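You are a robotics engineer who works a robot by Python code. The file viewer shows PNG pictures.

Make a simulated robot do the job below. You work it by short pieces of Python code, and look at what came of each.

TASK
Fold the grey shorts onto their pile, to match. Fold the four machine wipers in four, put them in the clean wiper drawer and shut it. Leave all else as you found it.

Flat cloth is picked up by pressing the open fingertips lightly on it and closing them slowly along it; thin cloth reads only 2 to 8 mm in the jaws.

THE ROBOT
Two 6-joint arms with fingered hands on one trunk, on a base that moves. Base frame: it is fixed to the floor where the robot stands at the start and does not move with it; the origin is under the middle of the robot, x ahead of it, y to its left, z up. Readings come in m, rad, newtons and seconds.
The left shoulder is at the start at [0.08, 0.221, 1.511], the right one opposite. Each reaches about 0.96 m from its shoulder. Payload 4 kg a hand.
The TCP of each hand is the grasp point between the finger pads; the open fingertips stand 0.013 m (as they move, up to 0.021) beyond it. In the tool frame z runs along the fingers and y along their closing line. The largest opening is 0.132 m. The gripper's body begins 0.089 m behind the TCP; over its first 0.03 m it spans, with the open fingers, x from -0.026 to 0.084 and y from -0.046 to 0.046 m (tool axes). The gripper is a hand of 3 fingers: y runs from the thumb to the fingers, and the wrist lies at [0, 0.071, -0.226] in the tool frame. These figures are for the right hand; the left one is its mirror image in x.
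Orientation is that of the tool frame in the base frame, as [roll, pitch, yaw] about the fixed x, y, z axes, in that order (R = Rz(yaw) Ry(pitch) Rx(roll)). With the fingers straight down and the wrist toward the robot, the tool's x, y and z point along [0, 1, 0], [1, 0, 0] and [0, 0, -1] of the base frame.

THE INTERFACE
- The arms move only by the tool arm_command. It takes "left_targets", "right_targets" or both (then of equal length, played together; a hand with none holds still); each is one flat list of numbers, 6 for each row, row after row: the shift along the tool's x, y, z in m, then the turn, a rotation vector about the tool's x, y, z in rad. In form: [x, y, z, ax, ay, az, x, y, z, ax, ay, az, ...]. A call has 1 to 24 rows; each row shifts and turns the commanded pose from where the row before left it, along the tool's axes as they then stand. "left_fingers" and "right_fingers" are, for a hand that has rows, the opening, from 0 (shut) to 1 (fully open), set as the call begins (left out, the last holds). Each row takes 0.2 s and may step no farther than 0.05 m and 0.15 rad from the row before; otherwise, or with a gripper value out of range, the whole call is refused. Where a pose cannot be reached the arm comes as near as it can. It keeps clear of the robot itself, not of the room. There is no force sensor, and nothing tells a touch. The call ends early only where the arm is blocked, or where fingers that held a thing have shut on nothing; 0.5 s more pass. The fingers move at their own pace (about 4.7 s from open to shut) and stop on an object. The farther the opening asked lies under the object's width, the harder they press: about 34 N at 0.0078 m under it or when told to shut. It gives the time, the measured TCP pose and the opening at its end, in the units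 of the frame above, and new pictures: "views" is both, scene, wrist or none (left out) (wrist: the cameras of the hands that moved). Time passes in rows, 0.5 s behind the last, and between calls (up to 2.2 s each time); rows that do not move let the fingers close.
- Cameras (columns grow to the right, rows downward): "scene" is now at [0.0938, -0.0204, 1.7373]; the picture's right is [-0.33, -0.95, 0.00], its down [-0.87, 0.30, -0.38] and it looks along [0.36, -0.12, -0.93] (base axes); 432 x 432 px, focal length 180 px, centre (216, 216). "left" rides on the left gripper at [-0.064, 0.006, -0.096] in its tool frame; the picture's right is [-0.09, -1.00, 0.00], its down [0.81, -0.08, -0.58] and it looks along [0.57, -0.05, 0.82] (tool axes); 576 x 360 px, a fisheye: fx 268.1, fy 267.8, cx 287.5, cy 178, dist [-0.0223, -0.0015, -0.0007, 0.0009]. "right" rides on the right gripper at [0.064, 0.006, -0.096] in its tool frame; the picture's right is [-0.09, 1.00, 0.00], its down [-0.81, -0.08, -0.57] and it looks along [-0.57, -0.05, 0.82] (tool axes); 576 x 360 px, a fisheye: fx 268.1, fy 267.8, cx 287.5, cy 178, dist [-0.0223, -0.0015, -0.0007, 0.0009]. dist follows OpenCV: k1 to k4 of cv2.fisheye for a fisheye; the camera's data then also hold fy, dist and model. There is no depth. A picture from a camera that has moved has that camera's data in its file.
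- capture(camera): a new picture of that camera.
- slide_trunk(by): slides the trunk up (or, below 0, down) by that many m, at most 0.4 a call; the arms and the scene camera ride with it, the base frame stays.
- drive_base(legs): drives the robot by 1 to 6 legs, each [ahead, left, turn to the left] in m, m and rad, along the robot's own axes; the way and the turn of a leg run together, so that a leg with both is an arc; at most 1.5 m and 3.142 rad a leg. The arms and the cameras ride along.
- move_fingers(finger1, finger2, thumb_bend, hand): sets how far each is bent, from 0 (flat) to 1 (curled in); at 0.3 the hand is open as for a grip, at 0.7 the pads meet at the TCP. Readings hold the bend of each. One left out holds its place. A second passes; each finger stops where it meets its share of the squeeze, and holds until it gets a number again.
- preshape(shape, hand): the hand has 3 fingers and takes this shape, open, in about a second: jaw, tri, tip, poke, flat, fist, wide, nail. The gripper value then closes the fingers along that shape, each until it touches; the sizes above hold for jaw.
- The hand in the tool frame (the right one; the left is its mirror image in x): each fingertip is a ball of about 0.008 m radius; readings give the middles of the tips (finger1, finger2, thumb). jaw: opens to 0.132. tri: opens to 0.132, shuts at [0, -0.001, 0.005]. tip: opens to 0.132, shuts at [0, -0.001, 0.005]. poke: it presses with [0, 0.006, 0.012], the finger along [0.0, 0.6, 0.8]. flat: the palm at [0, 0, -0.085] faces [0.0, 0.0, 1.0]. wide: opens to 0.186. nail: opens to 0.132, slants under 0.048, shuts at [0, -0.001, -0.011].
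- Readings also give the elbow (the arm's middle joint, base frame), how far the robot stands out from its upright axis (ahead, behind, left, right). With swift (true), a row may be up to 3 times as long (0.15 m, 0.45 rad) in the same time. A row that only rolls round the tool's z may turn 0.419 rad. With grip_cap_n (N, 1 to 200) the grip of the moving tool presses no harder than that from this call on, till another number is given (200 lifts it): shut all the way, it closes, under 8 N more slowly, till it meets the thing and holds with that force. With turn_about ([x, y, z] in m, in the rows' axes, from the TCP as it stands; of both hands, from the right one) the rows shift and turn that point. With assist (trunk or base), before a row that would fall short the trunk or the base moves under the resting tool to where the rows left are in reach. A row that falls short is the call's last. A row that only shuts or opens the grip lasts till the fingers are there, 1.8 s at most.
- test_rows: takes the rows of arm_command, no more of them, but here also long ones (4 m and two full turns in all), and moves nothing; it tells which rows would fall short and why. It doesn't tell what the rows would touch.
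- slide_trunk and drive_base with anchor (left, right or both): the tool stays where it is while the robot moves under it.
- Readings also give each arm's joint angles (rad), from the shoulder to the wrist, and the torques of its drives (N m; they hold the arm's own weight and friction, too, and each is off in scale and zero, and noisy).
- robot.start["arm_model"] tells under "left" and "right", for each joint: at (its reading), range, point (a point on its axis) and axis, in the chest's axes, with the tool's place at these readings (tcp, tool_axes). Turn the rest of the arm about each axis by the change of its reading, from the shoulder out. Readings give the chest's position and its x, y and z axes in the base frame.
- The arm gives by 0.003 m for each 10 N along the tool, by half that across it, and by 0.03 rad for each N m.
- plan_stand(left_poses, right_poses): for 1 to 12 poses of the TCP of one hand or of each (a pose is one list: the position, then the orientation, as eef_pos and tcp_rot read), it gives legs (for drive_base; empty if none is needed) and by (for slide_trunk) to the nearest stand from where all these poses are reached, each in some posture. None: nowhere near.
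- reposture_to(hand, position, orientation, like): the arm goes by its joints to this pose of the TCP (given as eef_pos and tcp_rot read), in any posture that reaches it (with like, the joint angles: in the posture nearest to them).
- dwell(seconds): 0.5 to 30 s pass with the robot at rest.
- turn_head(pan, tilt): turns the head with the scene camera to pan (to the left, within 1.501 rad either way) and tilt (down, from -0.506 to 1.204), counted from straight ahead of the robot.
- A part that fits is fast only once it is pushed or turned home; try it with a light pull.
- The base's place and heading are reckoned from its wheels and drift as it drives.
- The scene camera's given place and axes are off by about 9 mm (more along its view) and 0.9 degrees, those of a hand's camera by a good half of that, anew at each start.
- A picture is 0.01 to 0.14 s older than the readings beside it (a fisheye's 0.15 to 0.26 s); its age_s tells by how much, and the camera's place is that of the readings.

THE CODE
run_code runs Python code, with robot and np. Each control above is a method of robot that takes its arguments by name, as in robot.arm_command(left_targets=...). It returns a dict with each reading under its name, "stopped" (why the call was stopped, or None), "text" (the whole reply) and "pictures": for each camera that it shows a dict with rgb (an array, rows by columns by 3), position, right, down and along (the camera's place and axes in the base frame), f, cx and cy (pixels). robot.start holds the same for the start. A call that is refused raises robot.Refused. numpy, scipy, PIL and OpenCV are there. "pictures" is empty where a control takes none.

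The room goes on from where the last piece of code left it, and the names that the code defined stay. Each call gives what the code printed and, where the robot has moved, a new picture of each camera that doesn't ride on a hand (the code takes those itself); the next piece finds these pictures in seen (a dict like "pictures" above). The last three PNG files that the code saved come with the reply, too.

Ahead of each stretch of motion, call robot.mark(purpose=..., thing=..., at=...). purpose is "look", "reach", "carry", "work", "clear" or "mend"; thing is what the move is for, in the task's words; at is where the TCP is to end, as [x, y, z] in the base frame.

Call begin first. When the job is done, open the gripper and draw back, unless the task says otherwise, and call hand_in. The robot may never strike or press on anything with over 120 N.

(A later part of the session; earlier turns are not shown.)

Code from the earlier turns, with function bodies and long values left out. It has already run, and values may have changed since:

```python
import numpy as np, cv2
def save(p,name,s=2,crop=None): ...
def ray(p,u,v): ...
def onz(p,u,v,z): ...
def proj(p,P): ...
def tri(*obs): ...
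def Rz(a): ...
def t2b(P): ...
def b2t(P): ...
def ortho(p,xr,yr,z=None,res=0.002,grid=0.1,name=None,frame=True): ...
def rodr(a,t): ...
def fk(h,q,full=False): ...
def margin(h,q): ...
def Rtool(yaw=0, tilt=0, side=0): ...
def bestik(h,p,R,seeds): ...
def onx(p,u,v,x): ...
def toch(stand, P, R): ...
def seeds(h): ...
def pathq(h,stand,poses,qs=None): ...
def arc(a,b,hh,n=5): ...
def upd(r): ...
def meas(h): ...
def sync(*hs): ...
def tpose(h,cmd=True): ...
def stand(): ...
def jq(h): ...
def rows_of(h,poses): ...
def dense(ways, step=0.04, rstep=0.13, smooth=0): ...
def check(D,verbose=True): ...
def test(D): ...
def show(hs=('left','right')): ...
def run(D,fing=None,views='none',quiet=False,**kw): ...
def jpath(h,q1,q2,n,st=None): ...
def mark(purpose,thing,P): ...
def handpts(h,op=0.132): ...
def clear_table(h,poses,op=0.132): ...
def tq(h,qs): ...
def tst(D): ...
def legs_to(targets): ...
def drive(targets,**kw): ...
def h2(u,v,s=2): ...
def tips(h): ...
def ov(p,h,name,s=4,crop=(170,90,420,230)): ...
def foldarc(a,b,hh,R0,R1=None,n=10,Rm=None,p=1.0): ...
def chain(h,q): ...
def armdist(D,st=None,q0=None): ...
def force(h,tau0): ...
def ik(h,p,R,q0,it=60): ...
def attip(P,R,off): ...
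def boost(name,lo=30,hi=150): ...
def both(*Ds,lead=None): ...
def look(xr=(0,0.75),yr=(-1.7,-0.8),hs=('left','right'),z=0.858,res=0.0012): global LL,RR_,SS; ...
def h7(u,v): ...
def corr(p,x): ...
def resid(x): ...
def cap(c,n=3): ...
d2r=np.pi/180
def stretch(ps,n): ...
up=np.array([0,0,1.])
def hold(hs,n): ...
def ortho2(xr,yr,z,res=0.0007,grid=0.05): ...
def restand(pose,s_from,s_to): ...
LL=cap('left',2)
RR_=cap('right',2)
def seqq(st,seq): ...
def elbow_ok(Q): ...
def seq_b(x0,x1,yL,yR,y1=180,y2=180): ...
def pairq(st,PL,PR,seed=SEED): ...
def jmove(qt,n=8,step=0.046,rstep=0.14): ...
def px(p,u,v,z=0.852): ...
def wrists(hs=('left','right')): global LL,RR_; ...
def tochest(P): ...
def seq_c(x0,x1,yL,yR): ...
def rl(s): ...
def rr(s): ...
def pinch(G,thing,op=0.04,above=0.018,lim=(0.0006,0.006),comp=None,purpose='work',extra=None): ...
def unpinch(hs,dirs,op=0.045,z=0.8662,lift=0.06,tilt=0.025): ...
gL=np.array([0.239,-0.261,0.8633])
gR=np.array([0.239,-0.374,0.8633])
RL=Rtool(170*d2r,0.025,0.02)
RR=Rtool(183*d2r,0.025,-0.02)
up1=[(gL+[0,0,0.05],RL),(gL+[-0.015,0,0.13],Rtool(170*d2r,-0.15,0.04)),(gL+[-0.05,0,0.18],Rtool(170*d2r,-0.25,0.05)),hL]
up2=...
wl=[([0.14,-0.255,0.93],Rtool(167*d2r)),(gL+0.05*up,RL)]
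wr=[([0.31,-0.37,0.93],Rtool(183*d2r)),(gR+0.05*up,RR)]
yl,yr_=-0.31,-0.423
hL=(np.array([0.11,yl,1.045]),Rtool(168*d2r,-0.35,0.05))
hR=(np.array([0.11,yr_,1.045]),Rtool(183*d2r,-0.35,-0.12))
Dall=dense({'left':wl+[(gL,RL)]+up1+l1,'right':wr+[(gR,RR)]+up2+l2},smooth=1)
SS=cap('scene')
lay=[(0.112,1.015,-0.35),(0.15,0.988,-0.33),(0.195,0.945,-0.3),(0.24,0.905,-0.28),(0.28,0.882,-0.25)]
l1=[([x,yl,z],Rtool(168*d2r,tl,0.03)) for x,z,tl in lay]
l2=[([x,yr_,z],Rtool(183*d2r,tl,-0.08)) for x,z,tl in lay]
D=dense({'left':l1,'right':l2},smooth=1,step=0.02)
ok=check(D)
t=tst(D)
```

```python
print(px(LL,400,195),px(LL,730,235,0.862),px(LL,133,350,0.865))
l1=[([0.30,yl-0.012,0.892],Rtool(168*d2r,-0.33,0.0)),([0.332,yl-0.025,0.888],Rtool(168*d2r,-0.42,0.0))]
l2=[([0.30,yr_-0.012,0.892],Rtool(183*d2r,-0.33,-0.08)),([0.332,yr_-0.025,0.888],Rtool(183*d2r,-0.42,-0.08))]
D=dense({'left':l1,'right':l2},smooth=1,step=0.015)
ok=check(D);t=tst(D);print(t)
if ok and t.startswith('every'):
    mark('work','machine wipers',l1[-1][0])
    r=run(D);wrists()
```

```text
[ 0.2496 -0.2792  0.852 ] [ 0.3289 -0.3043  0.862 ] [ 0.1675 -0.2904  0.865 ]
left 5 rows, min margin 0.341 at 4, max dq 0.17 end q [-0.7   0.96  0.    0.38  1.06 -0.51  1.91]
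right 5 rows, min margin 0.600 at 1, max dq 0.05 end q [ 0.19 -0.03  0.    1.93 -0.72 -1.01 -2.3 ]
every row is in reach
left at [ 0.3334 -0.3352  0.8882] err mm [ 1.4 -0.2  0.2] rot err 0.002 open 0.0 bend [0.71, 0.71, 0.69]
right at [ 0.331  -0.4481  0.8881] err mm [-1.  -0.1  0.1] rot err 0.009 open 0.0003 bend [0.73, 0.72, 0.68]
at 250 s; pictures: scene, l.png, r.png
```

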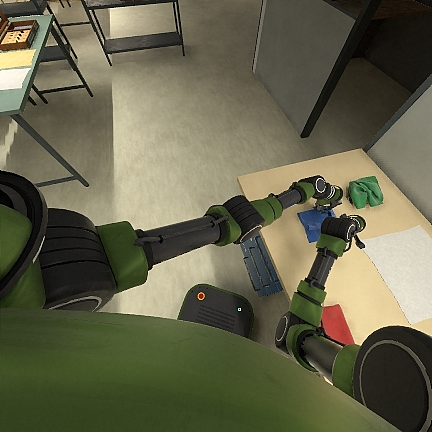

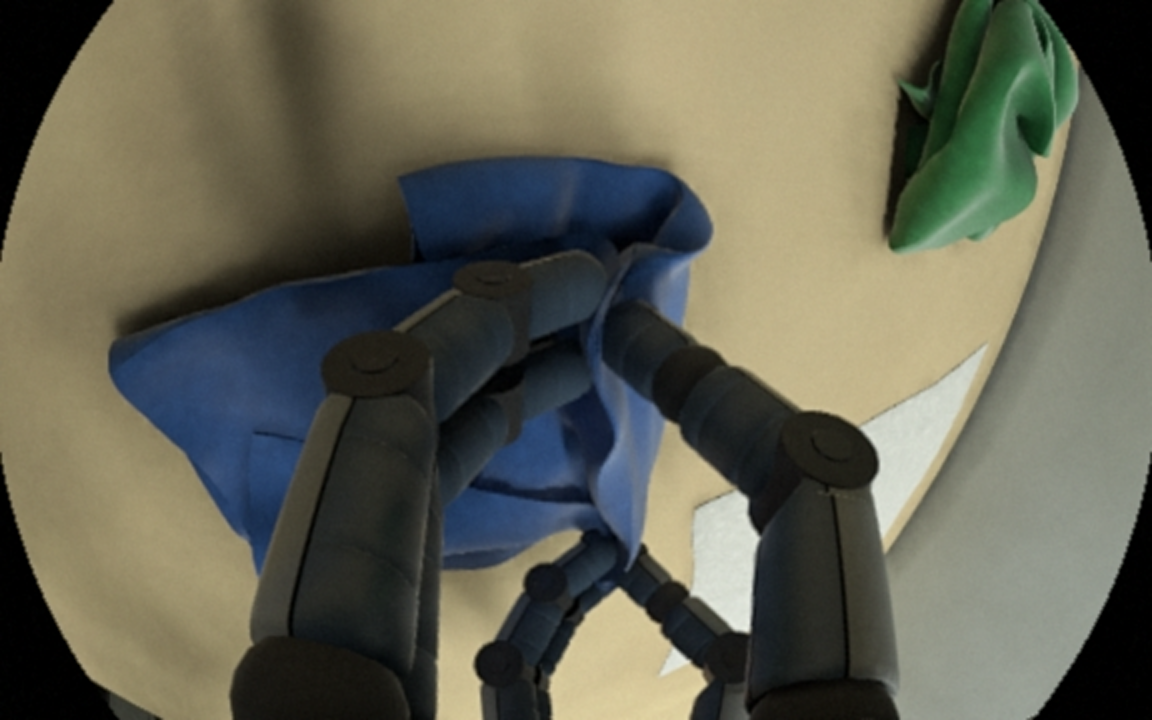

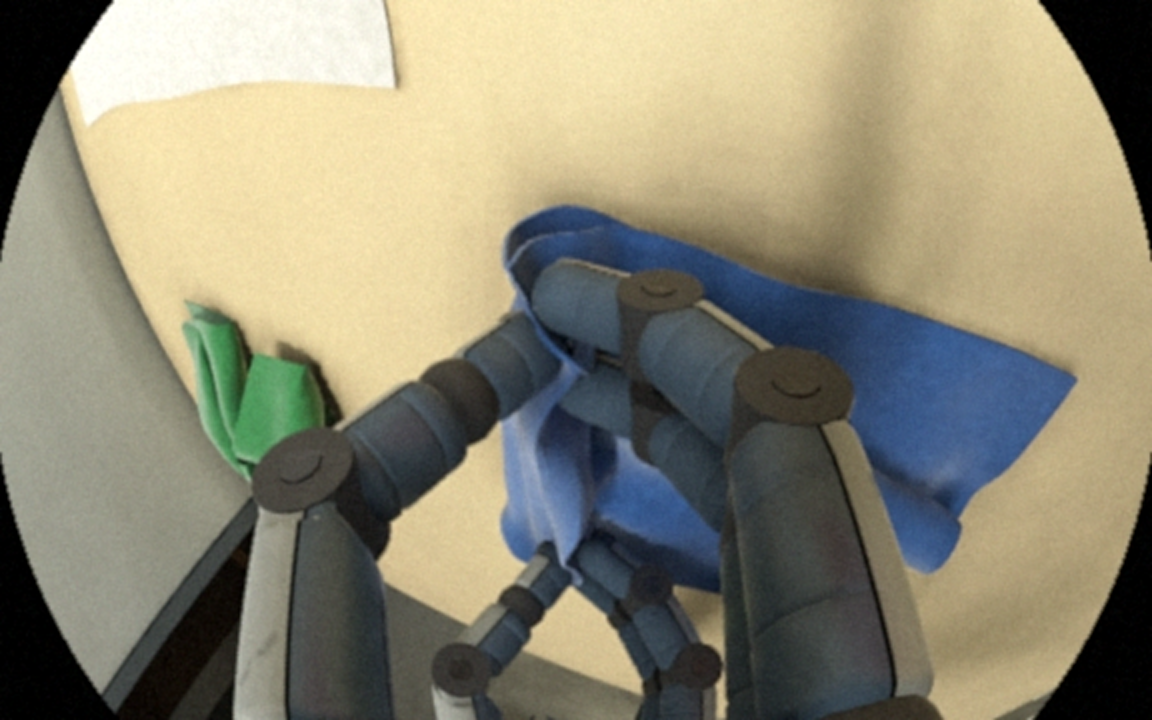

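```python
sync()
pL=tpose('left');pR=tpose('right')
wl=[(pL[0]+[-0.004,0,0.002],Rtool(168*d2r,-0.38,0.0)),(pL[0]+[-0.01,0,0.04],Rtool(168*d2r,-0.3,0.0)),([0.26,-0.29,0.98],Rtool(168*d2r,-0.15,0.0))]
wr=[(pR[0]+[-0.004,0,0.002],Rtool(183*d2r,-0.38,-0.08)),(pR[0]+[-0.01,0,0.04],Rtool(183*d2r,-0.3,-0.08)),([0.29,-0.47,0.98],Rtool(183*d2r,-0.15,-0.08))]
D=dense({'left':wl,'right':wr},step=[0.001,0.015,0.03])
ok=check(D);t=tst(D);print(t)
if t.startswith('every'):
    mark('clear','machine wipers',wl[-1][0])
    r=run(D,fing={'left':0.036,'right':0.036});wrists();ortho2((0.1,0.5),(-0.58,-0.22),0.858)
```

```text
left 12 rows, min margin 0.308 at 0, max dq 0.16 end q [-0.64  0.83  0.    0.99  0.46 -1.11  2.53]
right 12 rows, min margin 0.381 at 11, max dq 0.08 end q [ 0.25  0.1   0.    2.18 -0.44 -1.53 -2.6 ]
every row is in reach
left at [ 0.2582 -0.2901  0.9801] err mm [-1.8 -0.1  0.1] rot err 0.002 open 0.0357 bend [0.59, 0.59, 0.59]
right at [ 0.2897 -0.4707  0.9801] err mm [-0.3 -0.7  0.1] rot err 0.003 open 0.0377 bend [0.59, 0.59, 0.59]
at 253 s; pictures: scene, l.png, r.png, o2.png
```

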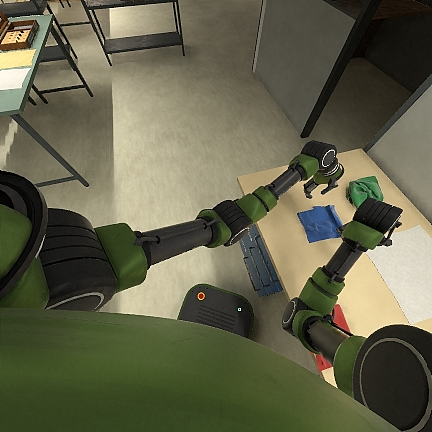

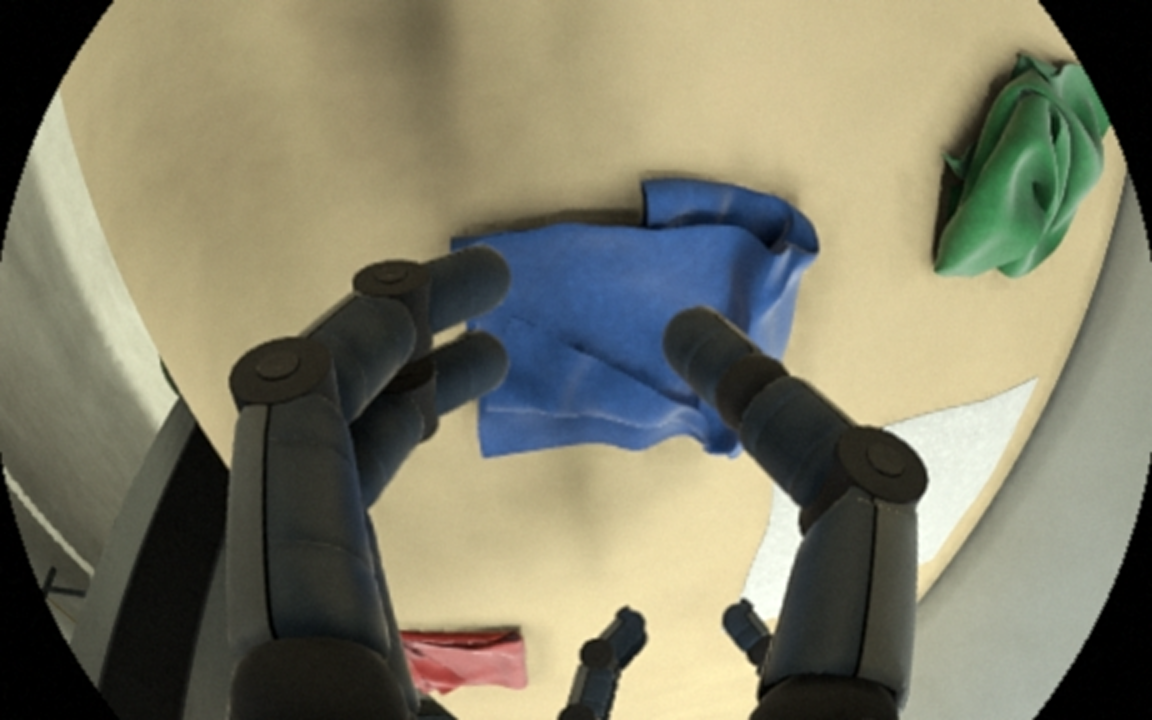

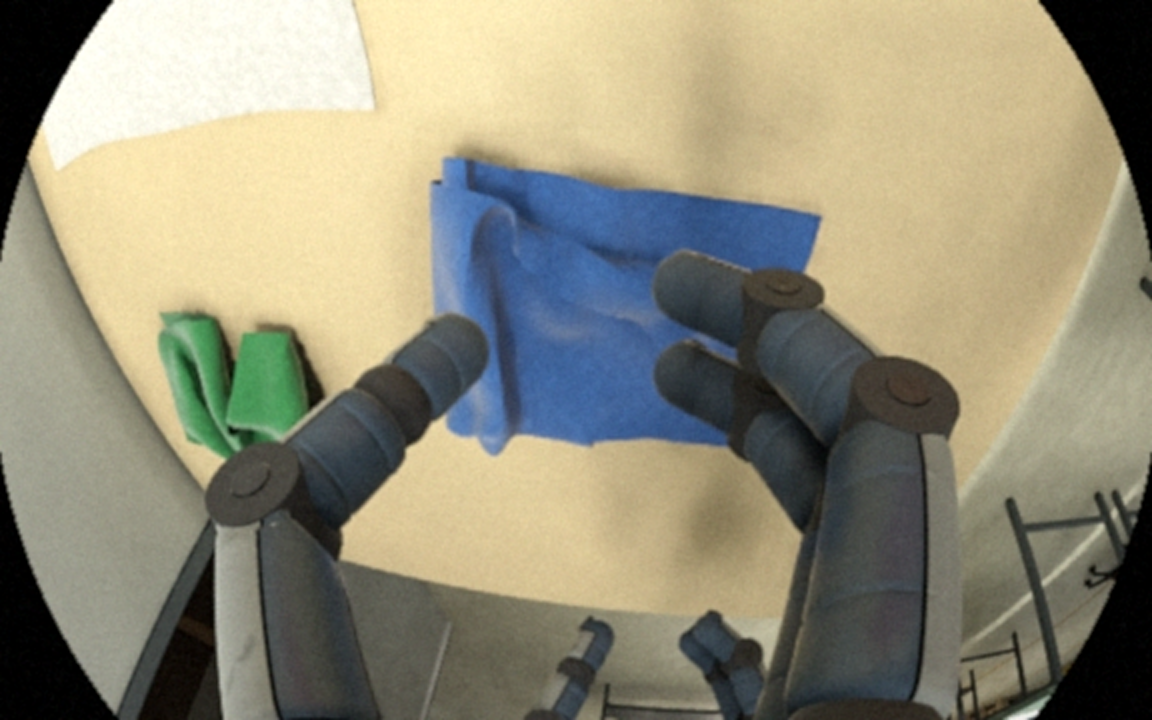

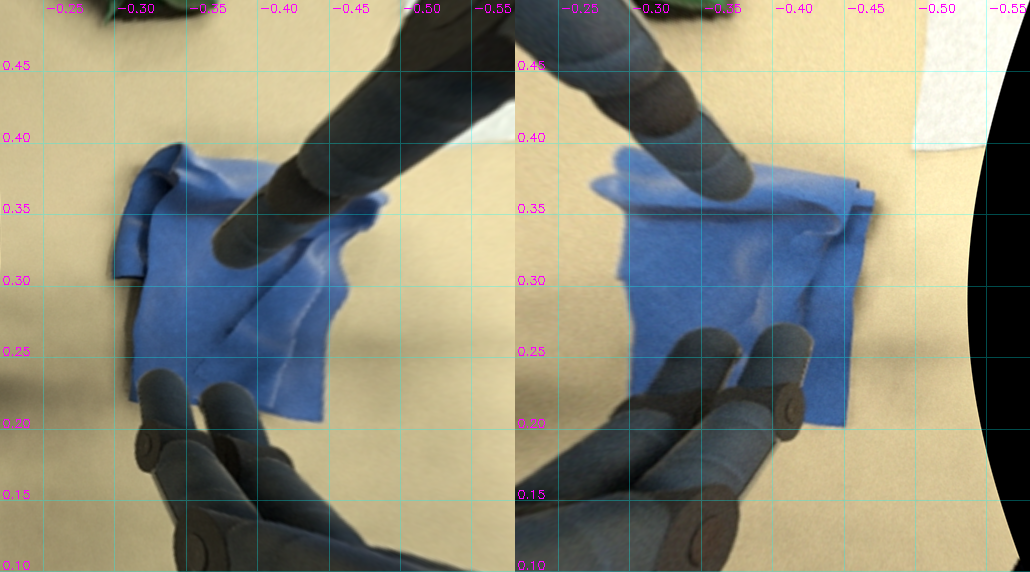

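```python
import inspect
print(stand(), tpose('left',False) if True else None)
look((-0.05,0.8),(-1.0,0.0))
wrists()
```

```text
(np.float64(-0.30791192028800657), np.float64(-0.6762884734671678), 0.9820000000000001, 1.3652) (array([ 0.2582, -0.2901,  0.9801]), array([[-0.2057, -0.9677,  0.1458],
       [-0.9786,  0.2034, -0.0307],
       [ 0.    , -0.149 , -0.9888]]))
at 253 s; pictures: o.png, l.png, r.png
```

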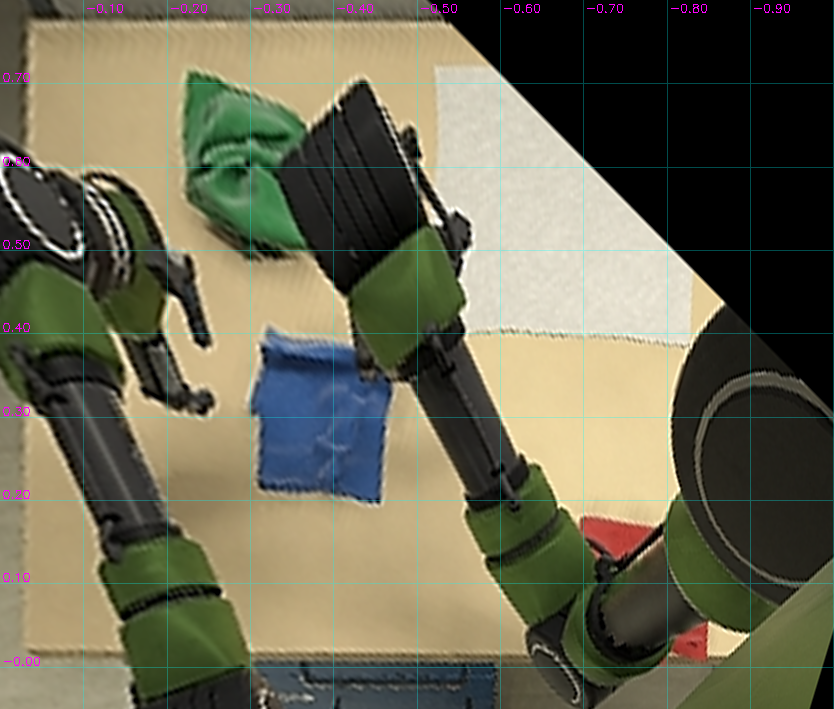

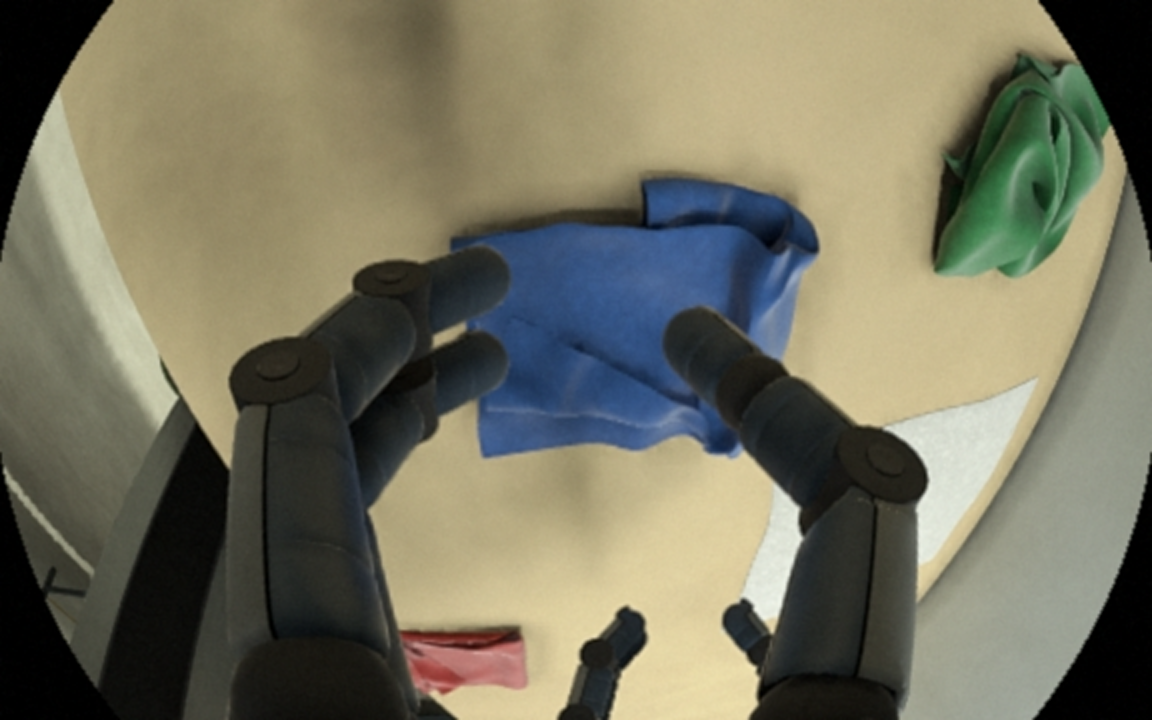

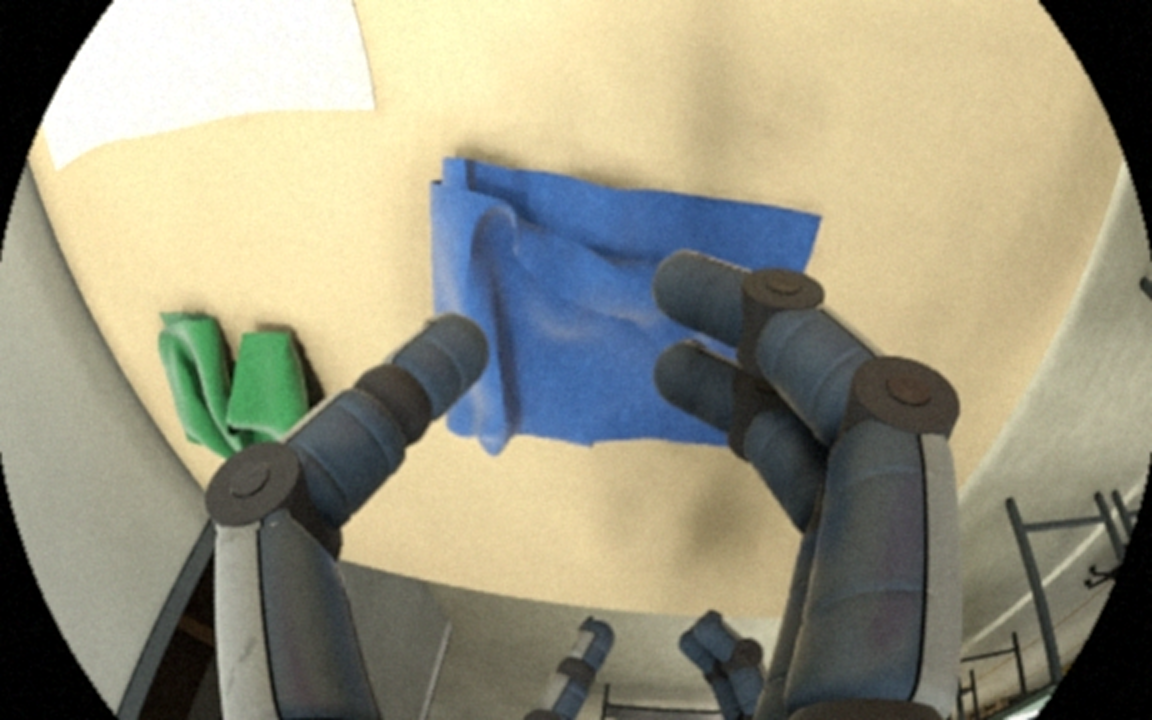

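```python
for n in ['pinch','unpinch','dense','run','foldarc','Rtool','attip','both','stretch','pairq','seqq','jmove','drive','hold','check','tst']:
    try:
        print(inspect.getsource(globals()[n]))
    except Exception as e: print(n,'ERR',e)
o=ortho2((0.15,0.45),(-0.53,-0.23),0.858,res=0.0005)
print(type(o))
```

```text
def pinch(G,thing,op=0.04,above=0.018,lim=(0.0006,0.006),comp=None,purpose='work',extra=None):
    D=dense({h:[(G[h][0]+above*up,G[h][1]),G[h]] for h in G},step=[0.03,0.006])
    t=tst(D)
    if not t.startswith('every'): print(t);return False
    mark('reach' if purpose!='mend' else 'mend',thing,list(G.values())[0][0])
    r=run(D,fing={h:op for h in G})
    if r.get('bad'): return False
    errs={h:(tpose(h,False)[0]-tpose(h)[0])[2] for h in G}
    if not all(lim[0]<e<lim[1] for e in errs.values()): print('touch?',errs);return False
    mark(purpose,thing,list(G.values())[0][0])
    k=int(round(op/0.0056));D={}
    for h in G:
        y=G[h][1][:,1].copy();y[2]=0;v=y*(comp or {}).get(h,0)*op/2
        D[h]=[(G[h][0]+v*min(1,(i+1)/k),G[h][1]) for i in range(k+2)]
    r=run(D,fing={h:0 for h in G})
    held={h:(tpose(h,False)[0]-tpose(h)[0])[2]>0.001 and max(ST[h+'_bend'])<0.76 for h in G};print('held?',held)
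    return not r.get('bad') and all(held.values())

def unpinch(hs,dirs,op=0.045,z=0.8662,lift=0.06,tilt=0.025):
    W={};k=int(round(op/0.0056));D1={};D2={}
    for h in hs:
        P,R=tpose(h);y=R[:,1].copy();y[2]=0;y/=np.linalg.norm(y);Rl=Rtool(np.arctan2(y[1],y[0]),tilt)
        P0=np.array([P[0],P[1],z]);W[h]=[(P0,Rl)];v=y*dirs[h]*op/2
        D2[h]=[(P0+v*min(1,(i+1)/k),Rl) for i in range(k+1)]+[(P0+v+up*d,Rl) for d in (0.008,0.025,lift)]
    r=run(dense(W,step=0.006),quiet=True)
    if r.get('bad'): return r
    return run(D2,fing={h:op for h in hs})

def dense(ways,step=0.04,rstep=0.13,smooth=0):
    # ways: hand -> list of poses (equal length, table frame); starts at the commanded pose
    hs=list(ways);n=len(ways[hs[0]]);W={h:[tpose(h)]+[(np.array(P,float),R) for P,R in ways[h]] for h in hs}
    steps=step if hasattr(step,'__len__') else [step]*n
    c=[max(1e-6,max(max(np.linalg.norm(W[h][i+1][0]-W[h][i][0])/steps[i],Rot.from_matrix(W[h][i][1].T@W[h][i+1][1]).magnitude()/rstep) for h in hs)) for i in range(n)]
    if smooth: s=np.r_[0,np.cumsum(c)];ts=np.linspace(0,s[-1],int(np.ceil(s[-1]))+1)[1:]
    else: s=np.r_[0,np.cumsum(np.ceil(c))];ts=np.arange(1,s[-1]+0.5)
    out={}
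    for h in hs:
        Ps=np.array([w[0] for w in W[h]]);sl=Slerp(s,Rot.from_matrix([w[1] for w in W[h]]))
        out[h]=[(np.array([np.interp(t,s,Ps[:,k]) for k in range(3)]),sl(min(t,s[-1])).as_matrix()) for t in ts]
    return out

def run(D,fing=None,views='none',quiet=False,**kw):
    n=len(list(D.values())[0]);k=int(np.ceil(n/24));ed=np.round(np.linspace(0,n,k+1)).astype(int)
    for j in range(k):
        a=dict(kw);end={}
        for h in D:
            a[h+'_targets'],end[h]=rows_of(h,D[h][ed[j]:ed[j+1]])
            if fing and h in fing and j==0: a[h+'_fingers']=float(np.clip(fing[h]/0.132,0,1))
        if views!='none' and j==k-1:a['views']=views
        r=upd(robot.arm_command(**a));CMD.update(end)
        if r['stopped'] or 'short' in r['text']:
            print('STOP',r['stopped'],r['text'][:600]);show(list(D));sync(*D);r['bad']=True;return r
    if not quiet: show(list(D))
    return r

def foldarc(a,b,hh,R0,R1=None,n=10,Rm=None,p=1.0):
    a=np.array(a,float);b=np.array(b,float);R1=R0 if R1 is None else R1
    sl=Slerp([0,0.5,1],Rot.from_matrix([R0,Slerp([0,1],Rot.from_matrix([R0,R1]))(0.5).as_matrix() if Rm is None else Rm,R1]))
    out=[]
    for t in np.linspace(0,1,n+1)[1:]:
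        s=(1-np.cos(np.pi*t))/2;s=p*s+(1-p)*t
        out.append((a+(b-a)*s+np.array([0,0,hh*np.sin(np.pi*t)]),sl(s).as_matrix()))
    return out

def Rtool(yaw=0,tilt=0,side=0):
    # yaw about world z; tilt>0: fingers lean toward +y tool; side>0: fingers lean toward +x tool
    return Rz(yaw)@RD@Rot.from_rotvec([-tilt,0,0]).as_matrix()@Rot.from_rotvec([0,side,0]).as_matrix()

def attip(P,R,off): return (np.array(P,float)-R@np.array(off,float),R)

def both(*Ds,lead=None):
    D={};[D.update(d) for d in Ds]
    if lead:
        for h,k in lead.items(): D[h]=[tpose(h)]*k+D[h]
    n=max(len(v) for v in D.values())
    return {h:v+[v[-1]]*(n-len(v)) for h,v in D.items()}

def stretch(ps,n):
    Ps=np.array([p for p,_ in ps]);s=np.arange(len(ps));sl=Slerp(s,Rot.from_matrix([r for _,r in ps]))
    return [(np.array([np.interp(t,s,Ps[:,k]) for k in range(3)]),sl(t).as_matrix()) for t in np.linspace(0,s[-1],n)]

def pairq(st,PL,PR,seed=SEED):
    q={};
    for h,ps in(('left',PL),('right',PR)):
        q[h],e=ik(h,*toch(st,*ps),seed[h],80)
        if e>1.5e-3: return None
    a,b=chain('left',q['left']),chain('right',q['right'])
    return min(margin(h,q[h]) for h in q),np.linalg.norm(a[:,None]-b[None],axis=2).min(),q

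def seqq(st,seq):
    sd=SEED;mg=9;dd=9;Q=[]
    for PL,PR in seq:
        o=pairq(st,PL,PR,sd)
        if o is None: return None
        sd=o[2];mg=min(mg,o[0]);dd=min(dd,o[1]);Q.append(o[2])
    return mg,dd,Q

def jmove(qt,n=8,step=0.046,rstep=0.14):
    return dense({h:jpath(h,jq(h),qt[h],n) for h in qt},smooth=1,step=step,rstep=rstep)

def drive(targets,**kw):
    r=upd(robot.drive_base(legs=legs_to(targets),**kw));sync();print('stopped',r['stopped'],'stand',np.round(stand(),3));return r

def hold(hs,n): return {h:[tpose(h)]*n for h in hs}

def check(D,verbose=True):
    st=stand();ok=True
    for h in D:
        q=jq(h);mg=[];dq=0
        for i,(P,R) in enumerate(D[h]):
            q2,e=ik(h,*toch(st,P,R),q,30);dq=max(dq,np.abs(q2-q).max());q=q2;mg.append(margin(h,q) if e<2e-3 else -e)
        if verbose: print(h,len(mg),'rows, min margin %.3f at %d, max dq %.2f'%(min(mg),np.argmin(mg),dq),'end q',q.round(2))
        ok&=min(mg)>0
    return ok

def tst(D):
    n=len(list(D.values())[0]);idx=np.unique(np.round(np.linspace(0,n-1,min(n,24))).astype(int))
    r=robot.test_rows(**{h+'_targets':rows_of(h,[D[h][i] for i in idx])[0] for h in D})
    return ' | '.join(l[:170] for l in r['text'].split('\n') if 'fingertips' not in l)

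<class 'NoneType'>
at 253 s; pictures: o2.png
```

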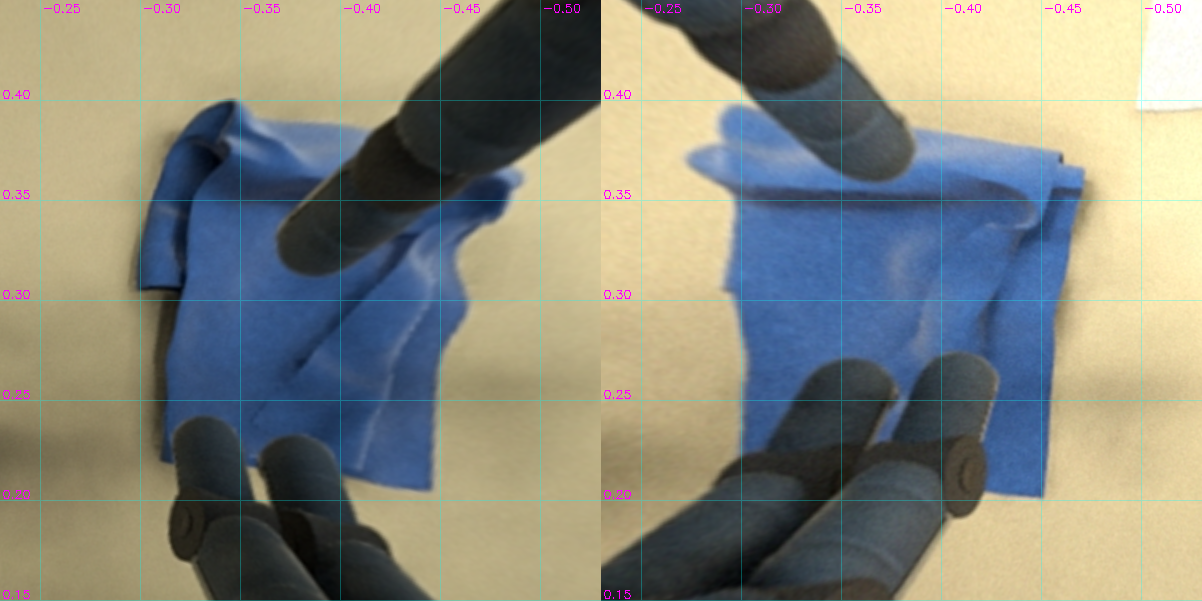

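```python
yw=173*d2r
RLb=Rtool(yw,0.025,0.09);RRb=Rtool(yw,0.025,-0.09)
G={'left':(np.array([0.240,-0.329,0.8636]),RLb),'right':(np.array([0.232,-0.410,0.8640]),RRb)}
D=dense({h:[(G[h][0]+0.018*up,G[h][1]),G[h]] for h in G},step=[0.03,0.006])
check(D);print(armdist(D));print(tst(D))
# later poses
def pairpose(c,yaw,sp,tilt=0.025,side=0.09):
    n=np.array([np.sin(yaw),-np.cos(yaw),0])  # toward the left hand
    c=np.array(c,float)
    return (c+n*sp/2,Rtool(yaw,tilt,side)),(c-n*sp/2,Rtool(yaw,tilt,-side))
for c in [(0.236,-0.37,0.8636),(0.26,-0.37,1.0),(0.2,-0.37,1.17),(0.07,-0.37,1.17),(0.23,-0.38,0.99),(0.11,-0.37,0.865)]:
    o=pairq(stand(),*pairpose(c,yw,0.082));print(c,None if o is None else (round(o[0],2),round(o[1],3)))
```

```text
left 9 rows, min margin 0.361 at 4, max dq 0.10 end q [-0.69  0.89  0.    0.59  0.41 -0.91  2.61]
right 9 rows, min margin 0.425 at 0, max dq 0.08 end q [ 0.08  0.07  0.    1.89 -0.52 -1.52 -2.18]
[0.1618 0.1412 0.1208 0.1008 0.0814 0.0814 0.0814 0.0814 0.0814]
every row is in reach
(0.236, -0.37, 0.8636) (np.float64(0.4), np.float64(0.082))
(0.26, -0.37, 1.0) (np.float64(0.18), np.float64(0.082))
(0.2, -0.37, 1.17) None
(0.07, -0.37, 1.17) None
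(0.23, -0.38, 0.99) (np.float64(0.17), np.float64(0.082))
(0.11, -0.37, 0.865) (np.float64(0.32), np.float64(0.082))
at 253 s; pictures: scene
```

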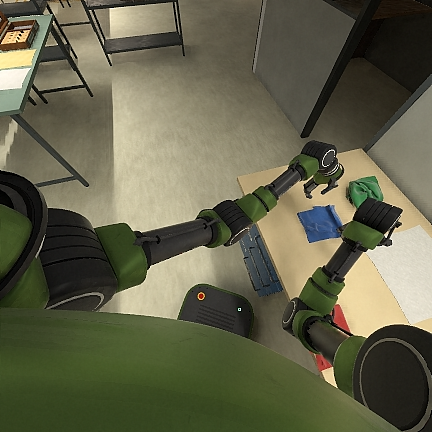

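```python
st=stand()
for dz in (0,0.08,0.15):
  s2=(st[0],st[1],st[2],st[3]+dz)
  for tl in (0,-0.3,-0.6):
    out=[]
    for c in [(0.236,-0.37,0.8636),(0.26,-0.37,1.0),(0.2,-0.37,1.17),(0.07,-0.37,1.17),(0.23,-0.38,0.99),(0.11,-0.37,0.865)]:
        o=pairq(s2,*pairpose(c,yw,0.082,tilt=tl));out.append(None if o is None else round(float(o[0]),2))
    print(dz,tl,out)
o=pairq(st,*pairpose((0.236,-0.37,0.8636),yw,0.082))
a,b=chain('left',o[2]['left']),chain('right',o[2]['right']);print(np.linalg.norm(a[:,None]-b[None],axis=2).min(1).round(3))
```

```text
0 0 [0.4, 0.2, None, None, 0.18, 0.32]
0 -0.3 [0.56, 0.33, 0.0, None, 0.31, 0.36]
0 -0.6 [0.69, 0.45, 0.19, 0.12, 0.41, 0.34]
0.08 0 [None, 0.35, None, None, 0.3, 0.43]
0.08 -0.3 [0.58, 0.46, 0.14, None, 0.43, 0.49]
0.08 -0.6 [0.68, 0.62, 0.26, 0.12, 0.58, 0.4]
0.15 0 [None, None, 0.07, None, 0.41, 0.56]
0.15 -0.3 [None, 0.66, 0.27, 0.03, 0.59, 0.6]
0.15 -0.6 [None, 0.76, 0.36, 0.13, 0.7, 0.45]
[0.442 0.415 0.389 0.367 0.349 0.334 0.324 0.283 0.283 0.249 0.217 0.183
 0.151 0.124 0.113 0.123 0.123 0.12  0.117 0.114 0.111 0.108 0.105 0.102
 0.102 0.099 0.096 0.093 0.09  0.088 0.085 0.082]
at 253 s; pictures: none, as the robot has not moved
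```

```python
ok=pinch(G,'blue wiper',op=0.042,purpose='mend')
if ok:
    PL,PR=pairpose((0.255,-0.372,0.95),yw,0.082,tilt=-0.2)
    D=dense({'left':[PL],'right':[PR]},step=0.022)
    print(tst(D));run(D)
wrists()
```

```text
left at [ 0.239  -0.3291  0.8662] err mm [-1.  -0.1  2.6] rot err 0.006 open 0.0415 bend [0.57, 0.57, 0.57]
right at [ 0.232  -0.4109  0.867 ] err mm [ 0.  -0.9  3. ] rot err 0.013 open 0.0435 bend [0.57, 0.57, 0.57]
left at [ 0.2396 -0.3294  0.866 ] err mm [-0.4 -0.4  2.4] rot err 0.006 open 0.0007 bend [0.72, 0.71, 0.67]
right at [ 0.2318 -0.4099  0.8656] err mm [-0.2  0.1  1.6] rot err 0.009 open 0.0 bend [0.76, 0.71, 0.69]
held? {'left': True, 'right': False}
at 259 s; pictures: scene, l.png, r.png
```

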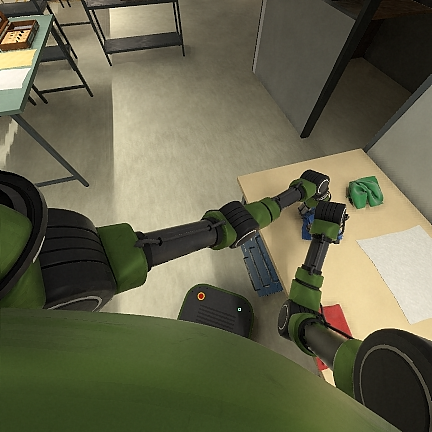

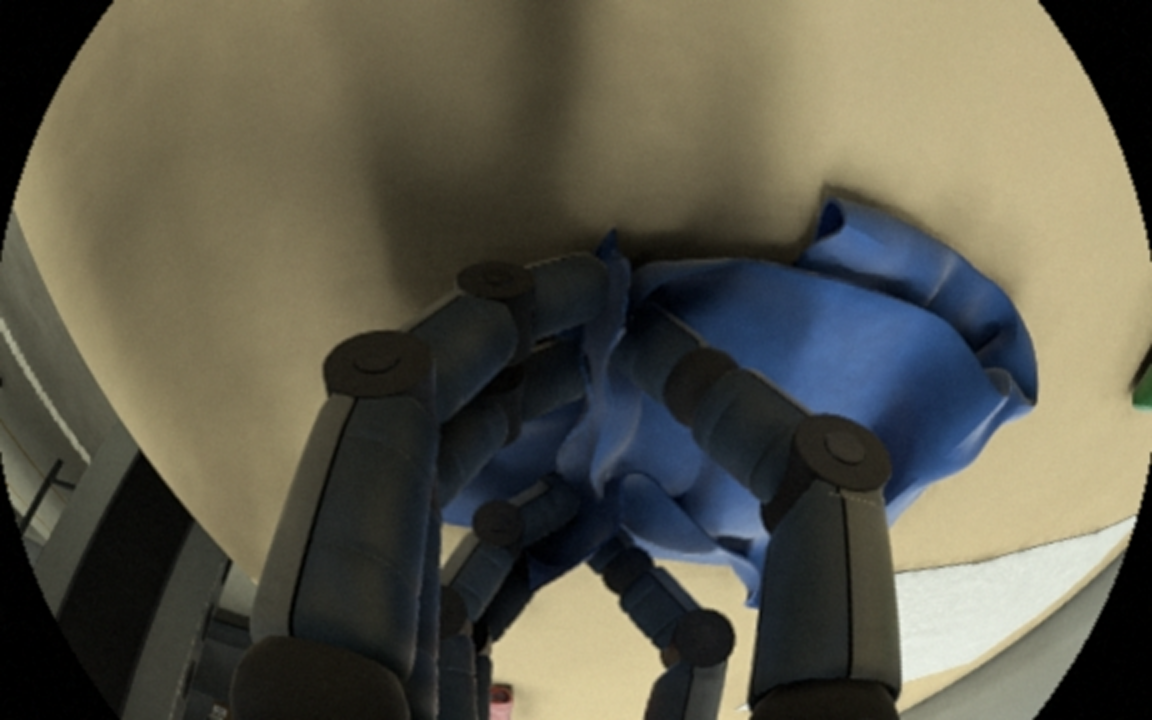

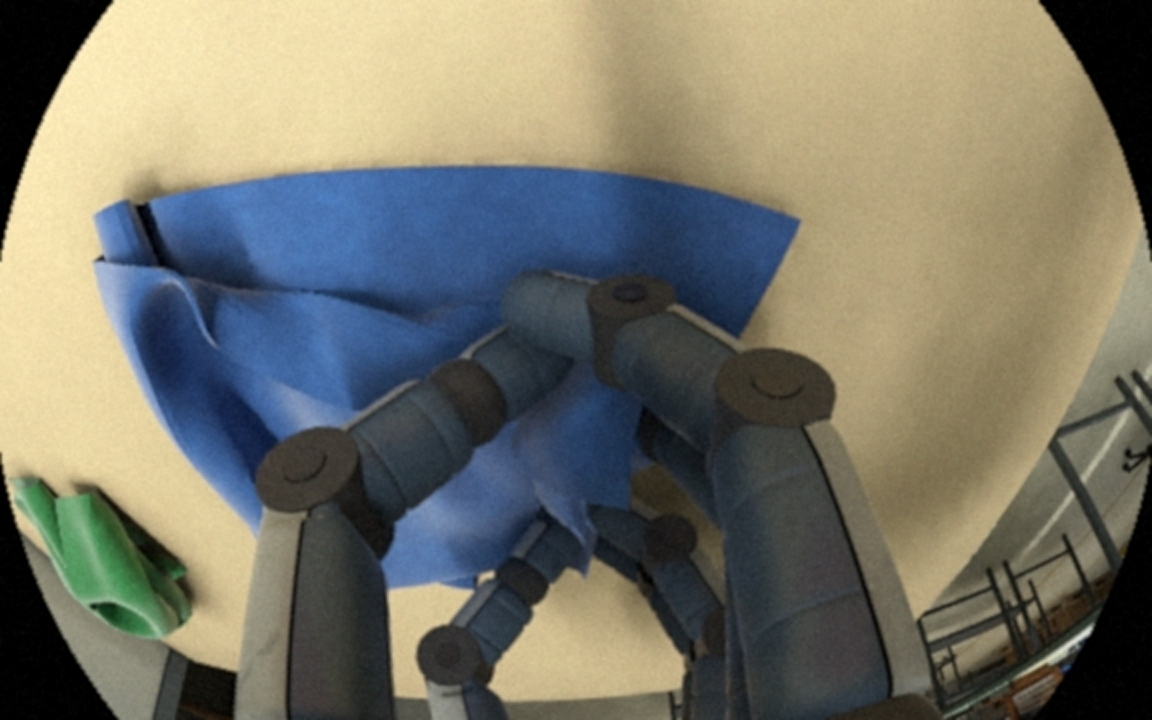

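```python
PL,PR=pairpose((0.245,-0.372,0.915),yw,0.082,tilt=-0.1)
D=dense({'left':[PL],'right':[PR]},step=0.018)
print(tst(D));run(D)
wrists()
```

```text
every row is in reach
left at [ 0.2491 -0.3315  0.915 ] err mm [-0.9 -0.2  0. ] rot err 0.004 open 0.0007 bend [0.72, 0.72, 0.67]
right at [ 0.2393 -0.4128  0.9148] err mm [-0.7 -0.1 -0.2] rot err 0.009 open 0.0 bend [0.76, 0.72, 0.69]
at 261 s; pictures: scene, l.png, r.png
```

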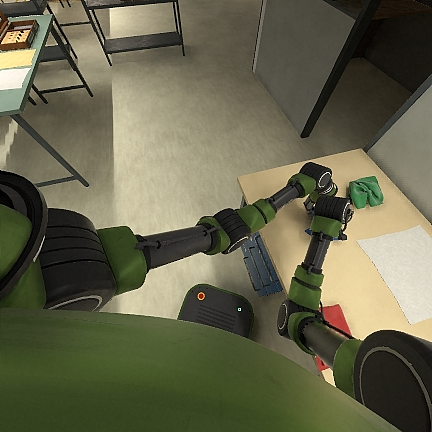

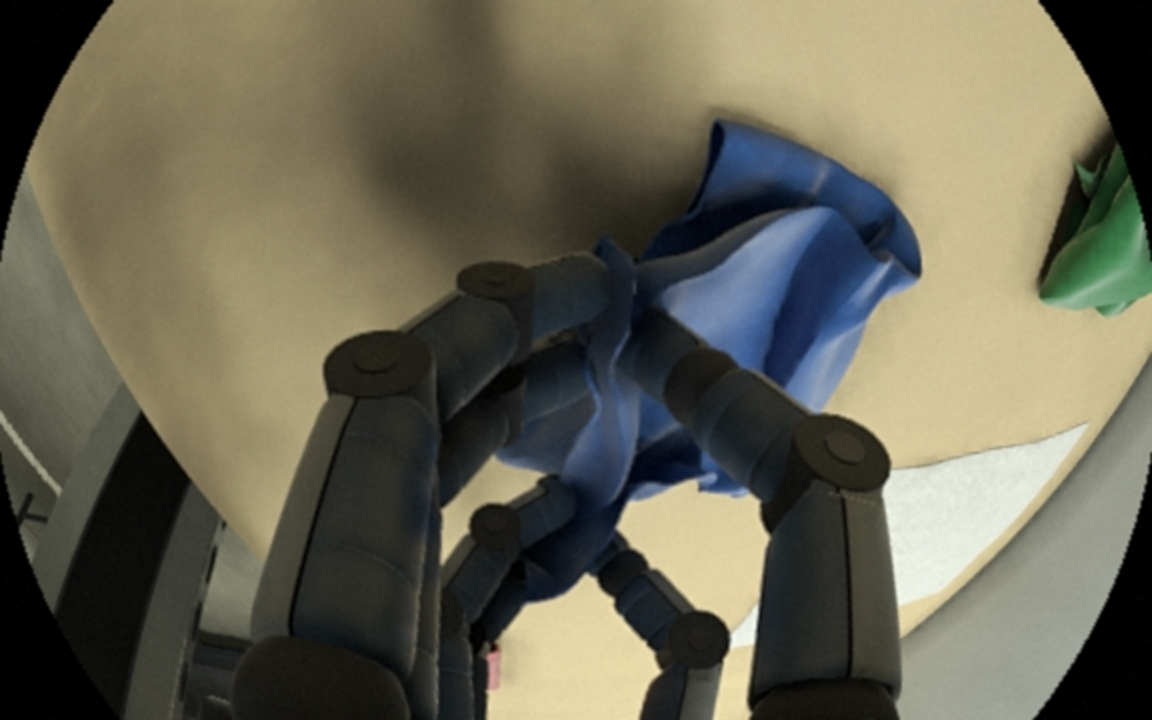

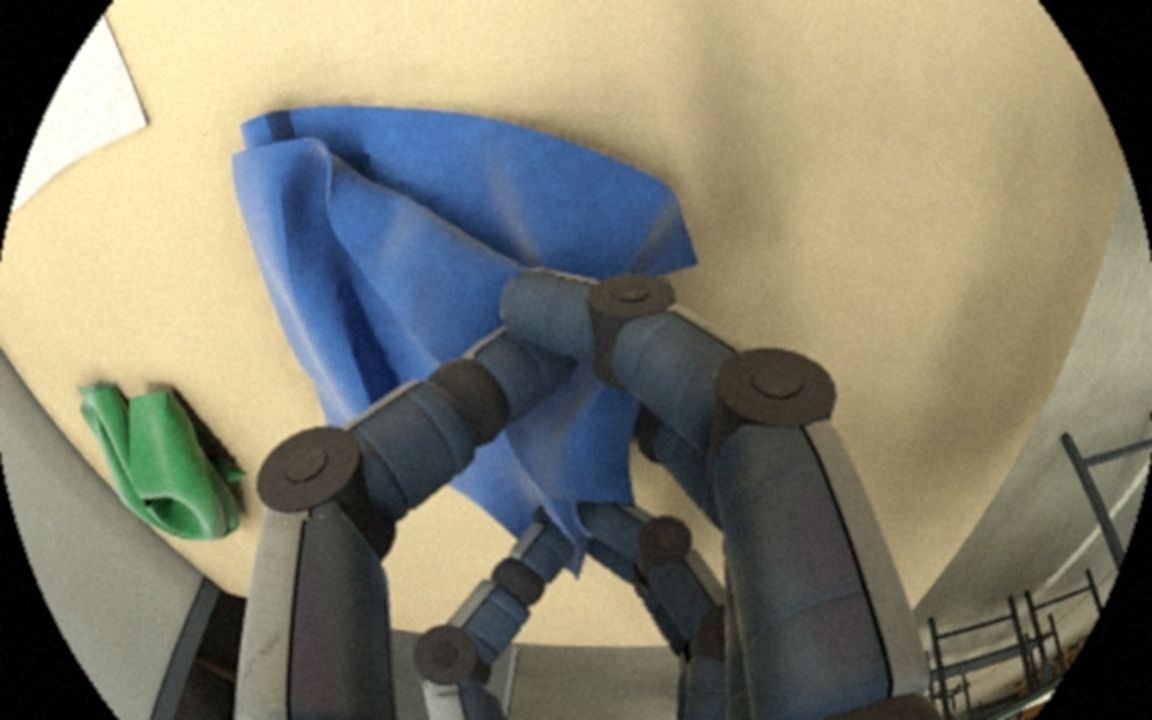

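```python
print('A',px(RR_,695,265).round(3),'kink',px(RR_,668,185).round(3))
mark('mend','blue wiper',(0.228,-0.44,0.89))
D=dense({'left':[(np.array([0.240,-0.329,0.895]),Rtool(yw,-0.03,0.06))],'right':[(np.array([0.228,-0.443,0.895]),Rtool(yw,-0.03,-0.04))]},step=0.012)
print(tst(D));run(D)
wrists()
```

```text
A [ 0.21  -0.39   0.852] kink [ 0.216 -0.419  0.852]
every row is in reach
left at [ 0.2378 -0.3412  0.8933] err mm [ -2.2 -12.2  -1.7] rot err 0.020 open 0.0003 bend [0.71, 0.72, 0.67]
right at [ 0.2289 -0.4346  0.8969] err mm [0.9 8.4 1.9] rot err 0.028 open 0.0 bend [0.76, 0.71, 0.69]
at 262 s; pictures: scene, l.png, r.png
```

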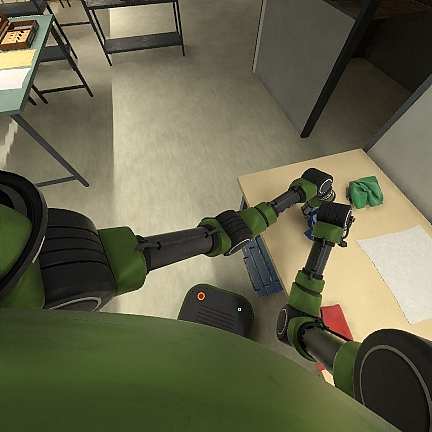

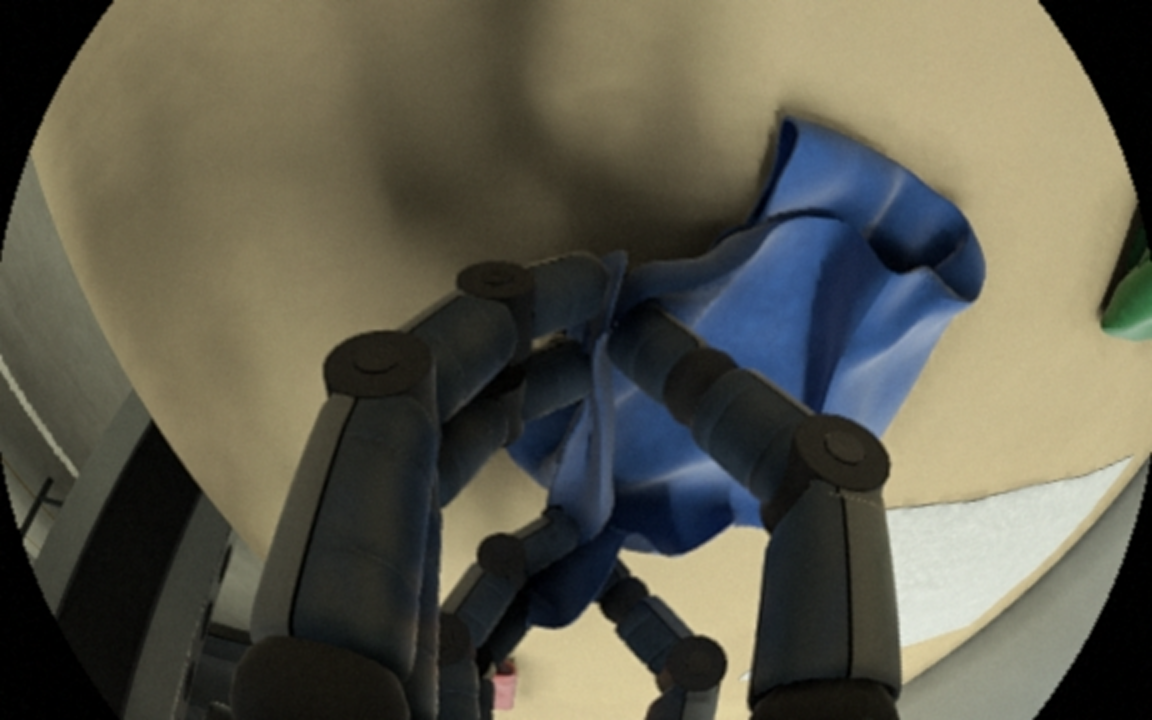

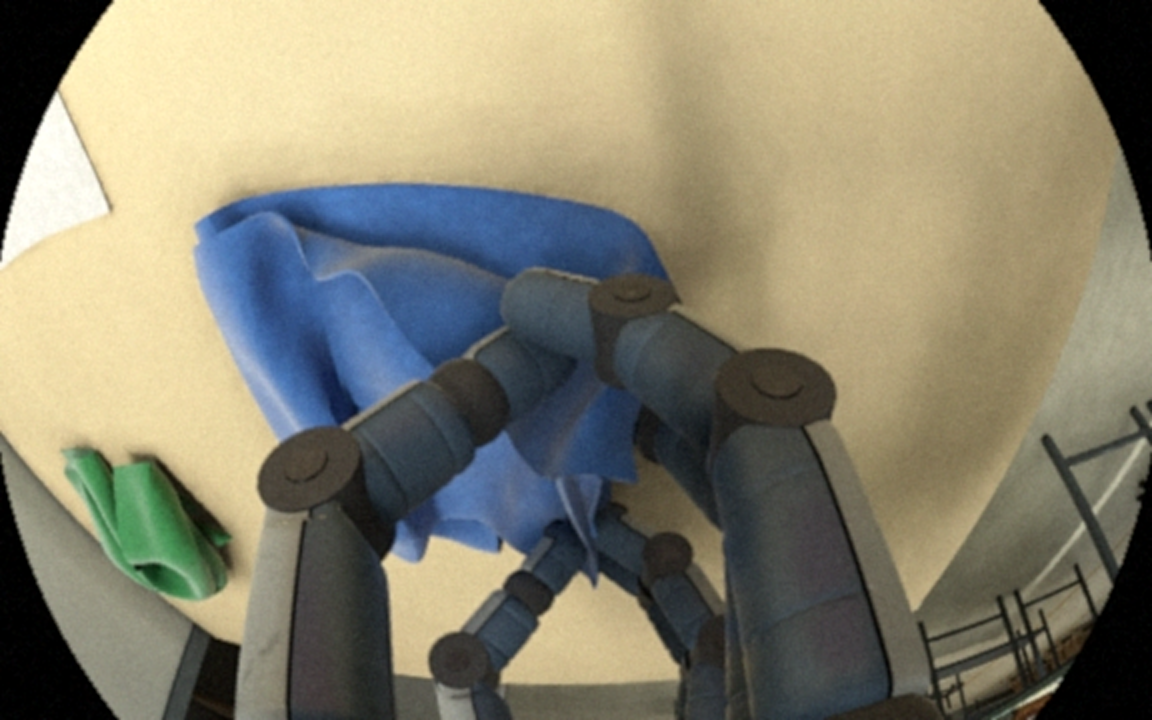

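```python
mark('mend','blue wiper',(0.17,-0.37,1.19))
W={'left':[],'right':[]}
for c,tl in [((0.238,-0.374,0.91),-0.08),((0.26,-0.374,1.0),-0.35),((0.23,-0.37,1.10),-0.6),((0.17,-0.35,1.19),-0.75)]:
    a,b=pairpose(c,yw,0.083,tilt=tl);W['left'].append(a);W['right'].append(b)
D=dense(W,step=0.035,smooth=1)
check(D);t=tst(D);print(t,armdist(D).min())
if t.startswith('every'): run(D)
wrists();SS=cap('scene');save(SS['rgb'][100:330,230:432],'s.png',4) if False else None
```

```text
left 10 rows, min margin 0.245 at 9, max dq 0.13 end q [-0.49  0.55  0.    1.9   0.75 -1.16  2.76]
right 10 rows, min margin 0.233 at 9, max dq 0.10 end q [-0.48  0.32  0.    2.33 -1.46 -1.65 -2.59]
every row is in reach 0.08300002610621071
left at [ 0.1726 -0.3096  1.1905] err mm [-2.4 -0.8  0.5] rot err 0.003 open 0.001 bend [0.72, 0.72, 0.67]
right at [ 0.1624 -0.3915  1.1902] err mm [-2.5 -0.3  0.2] rot err 0.006 open 0.0 bend [0.76, 0.72, 0.69]
at 267 s; pictures: scene, l.png, r.png
```

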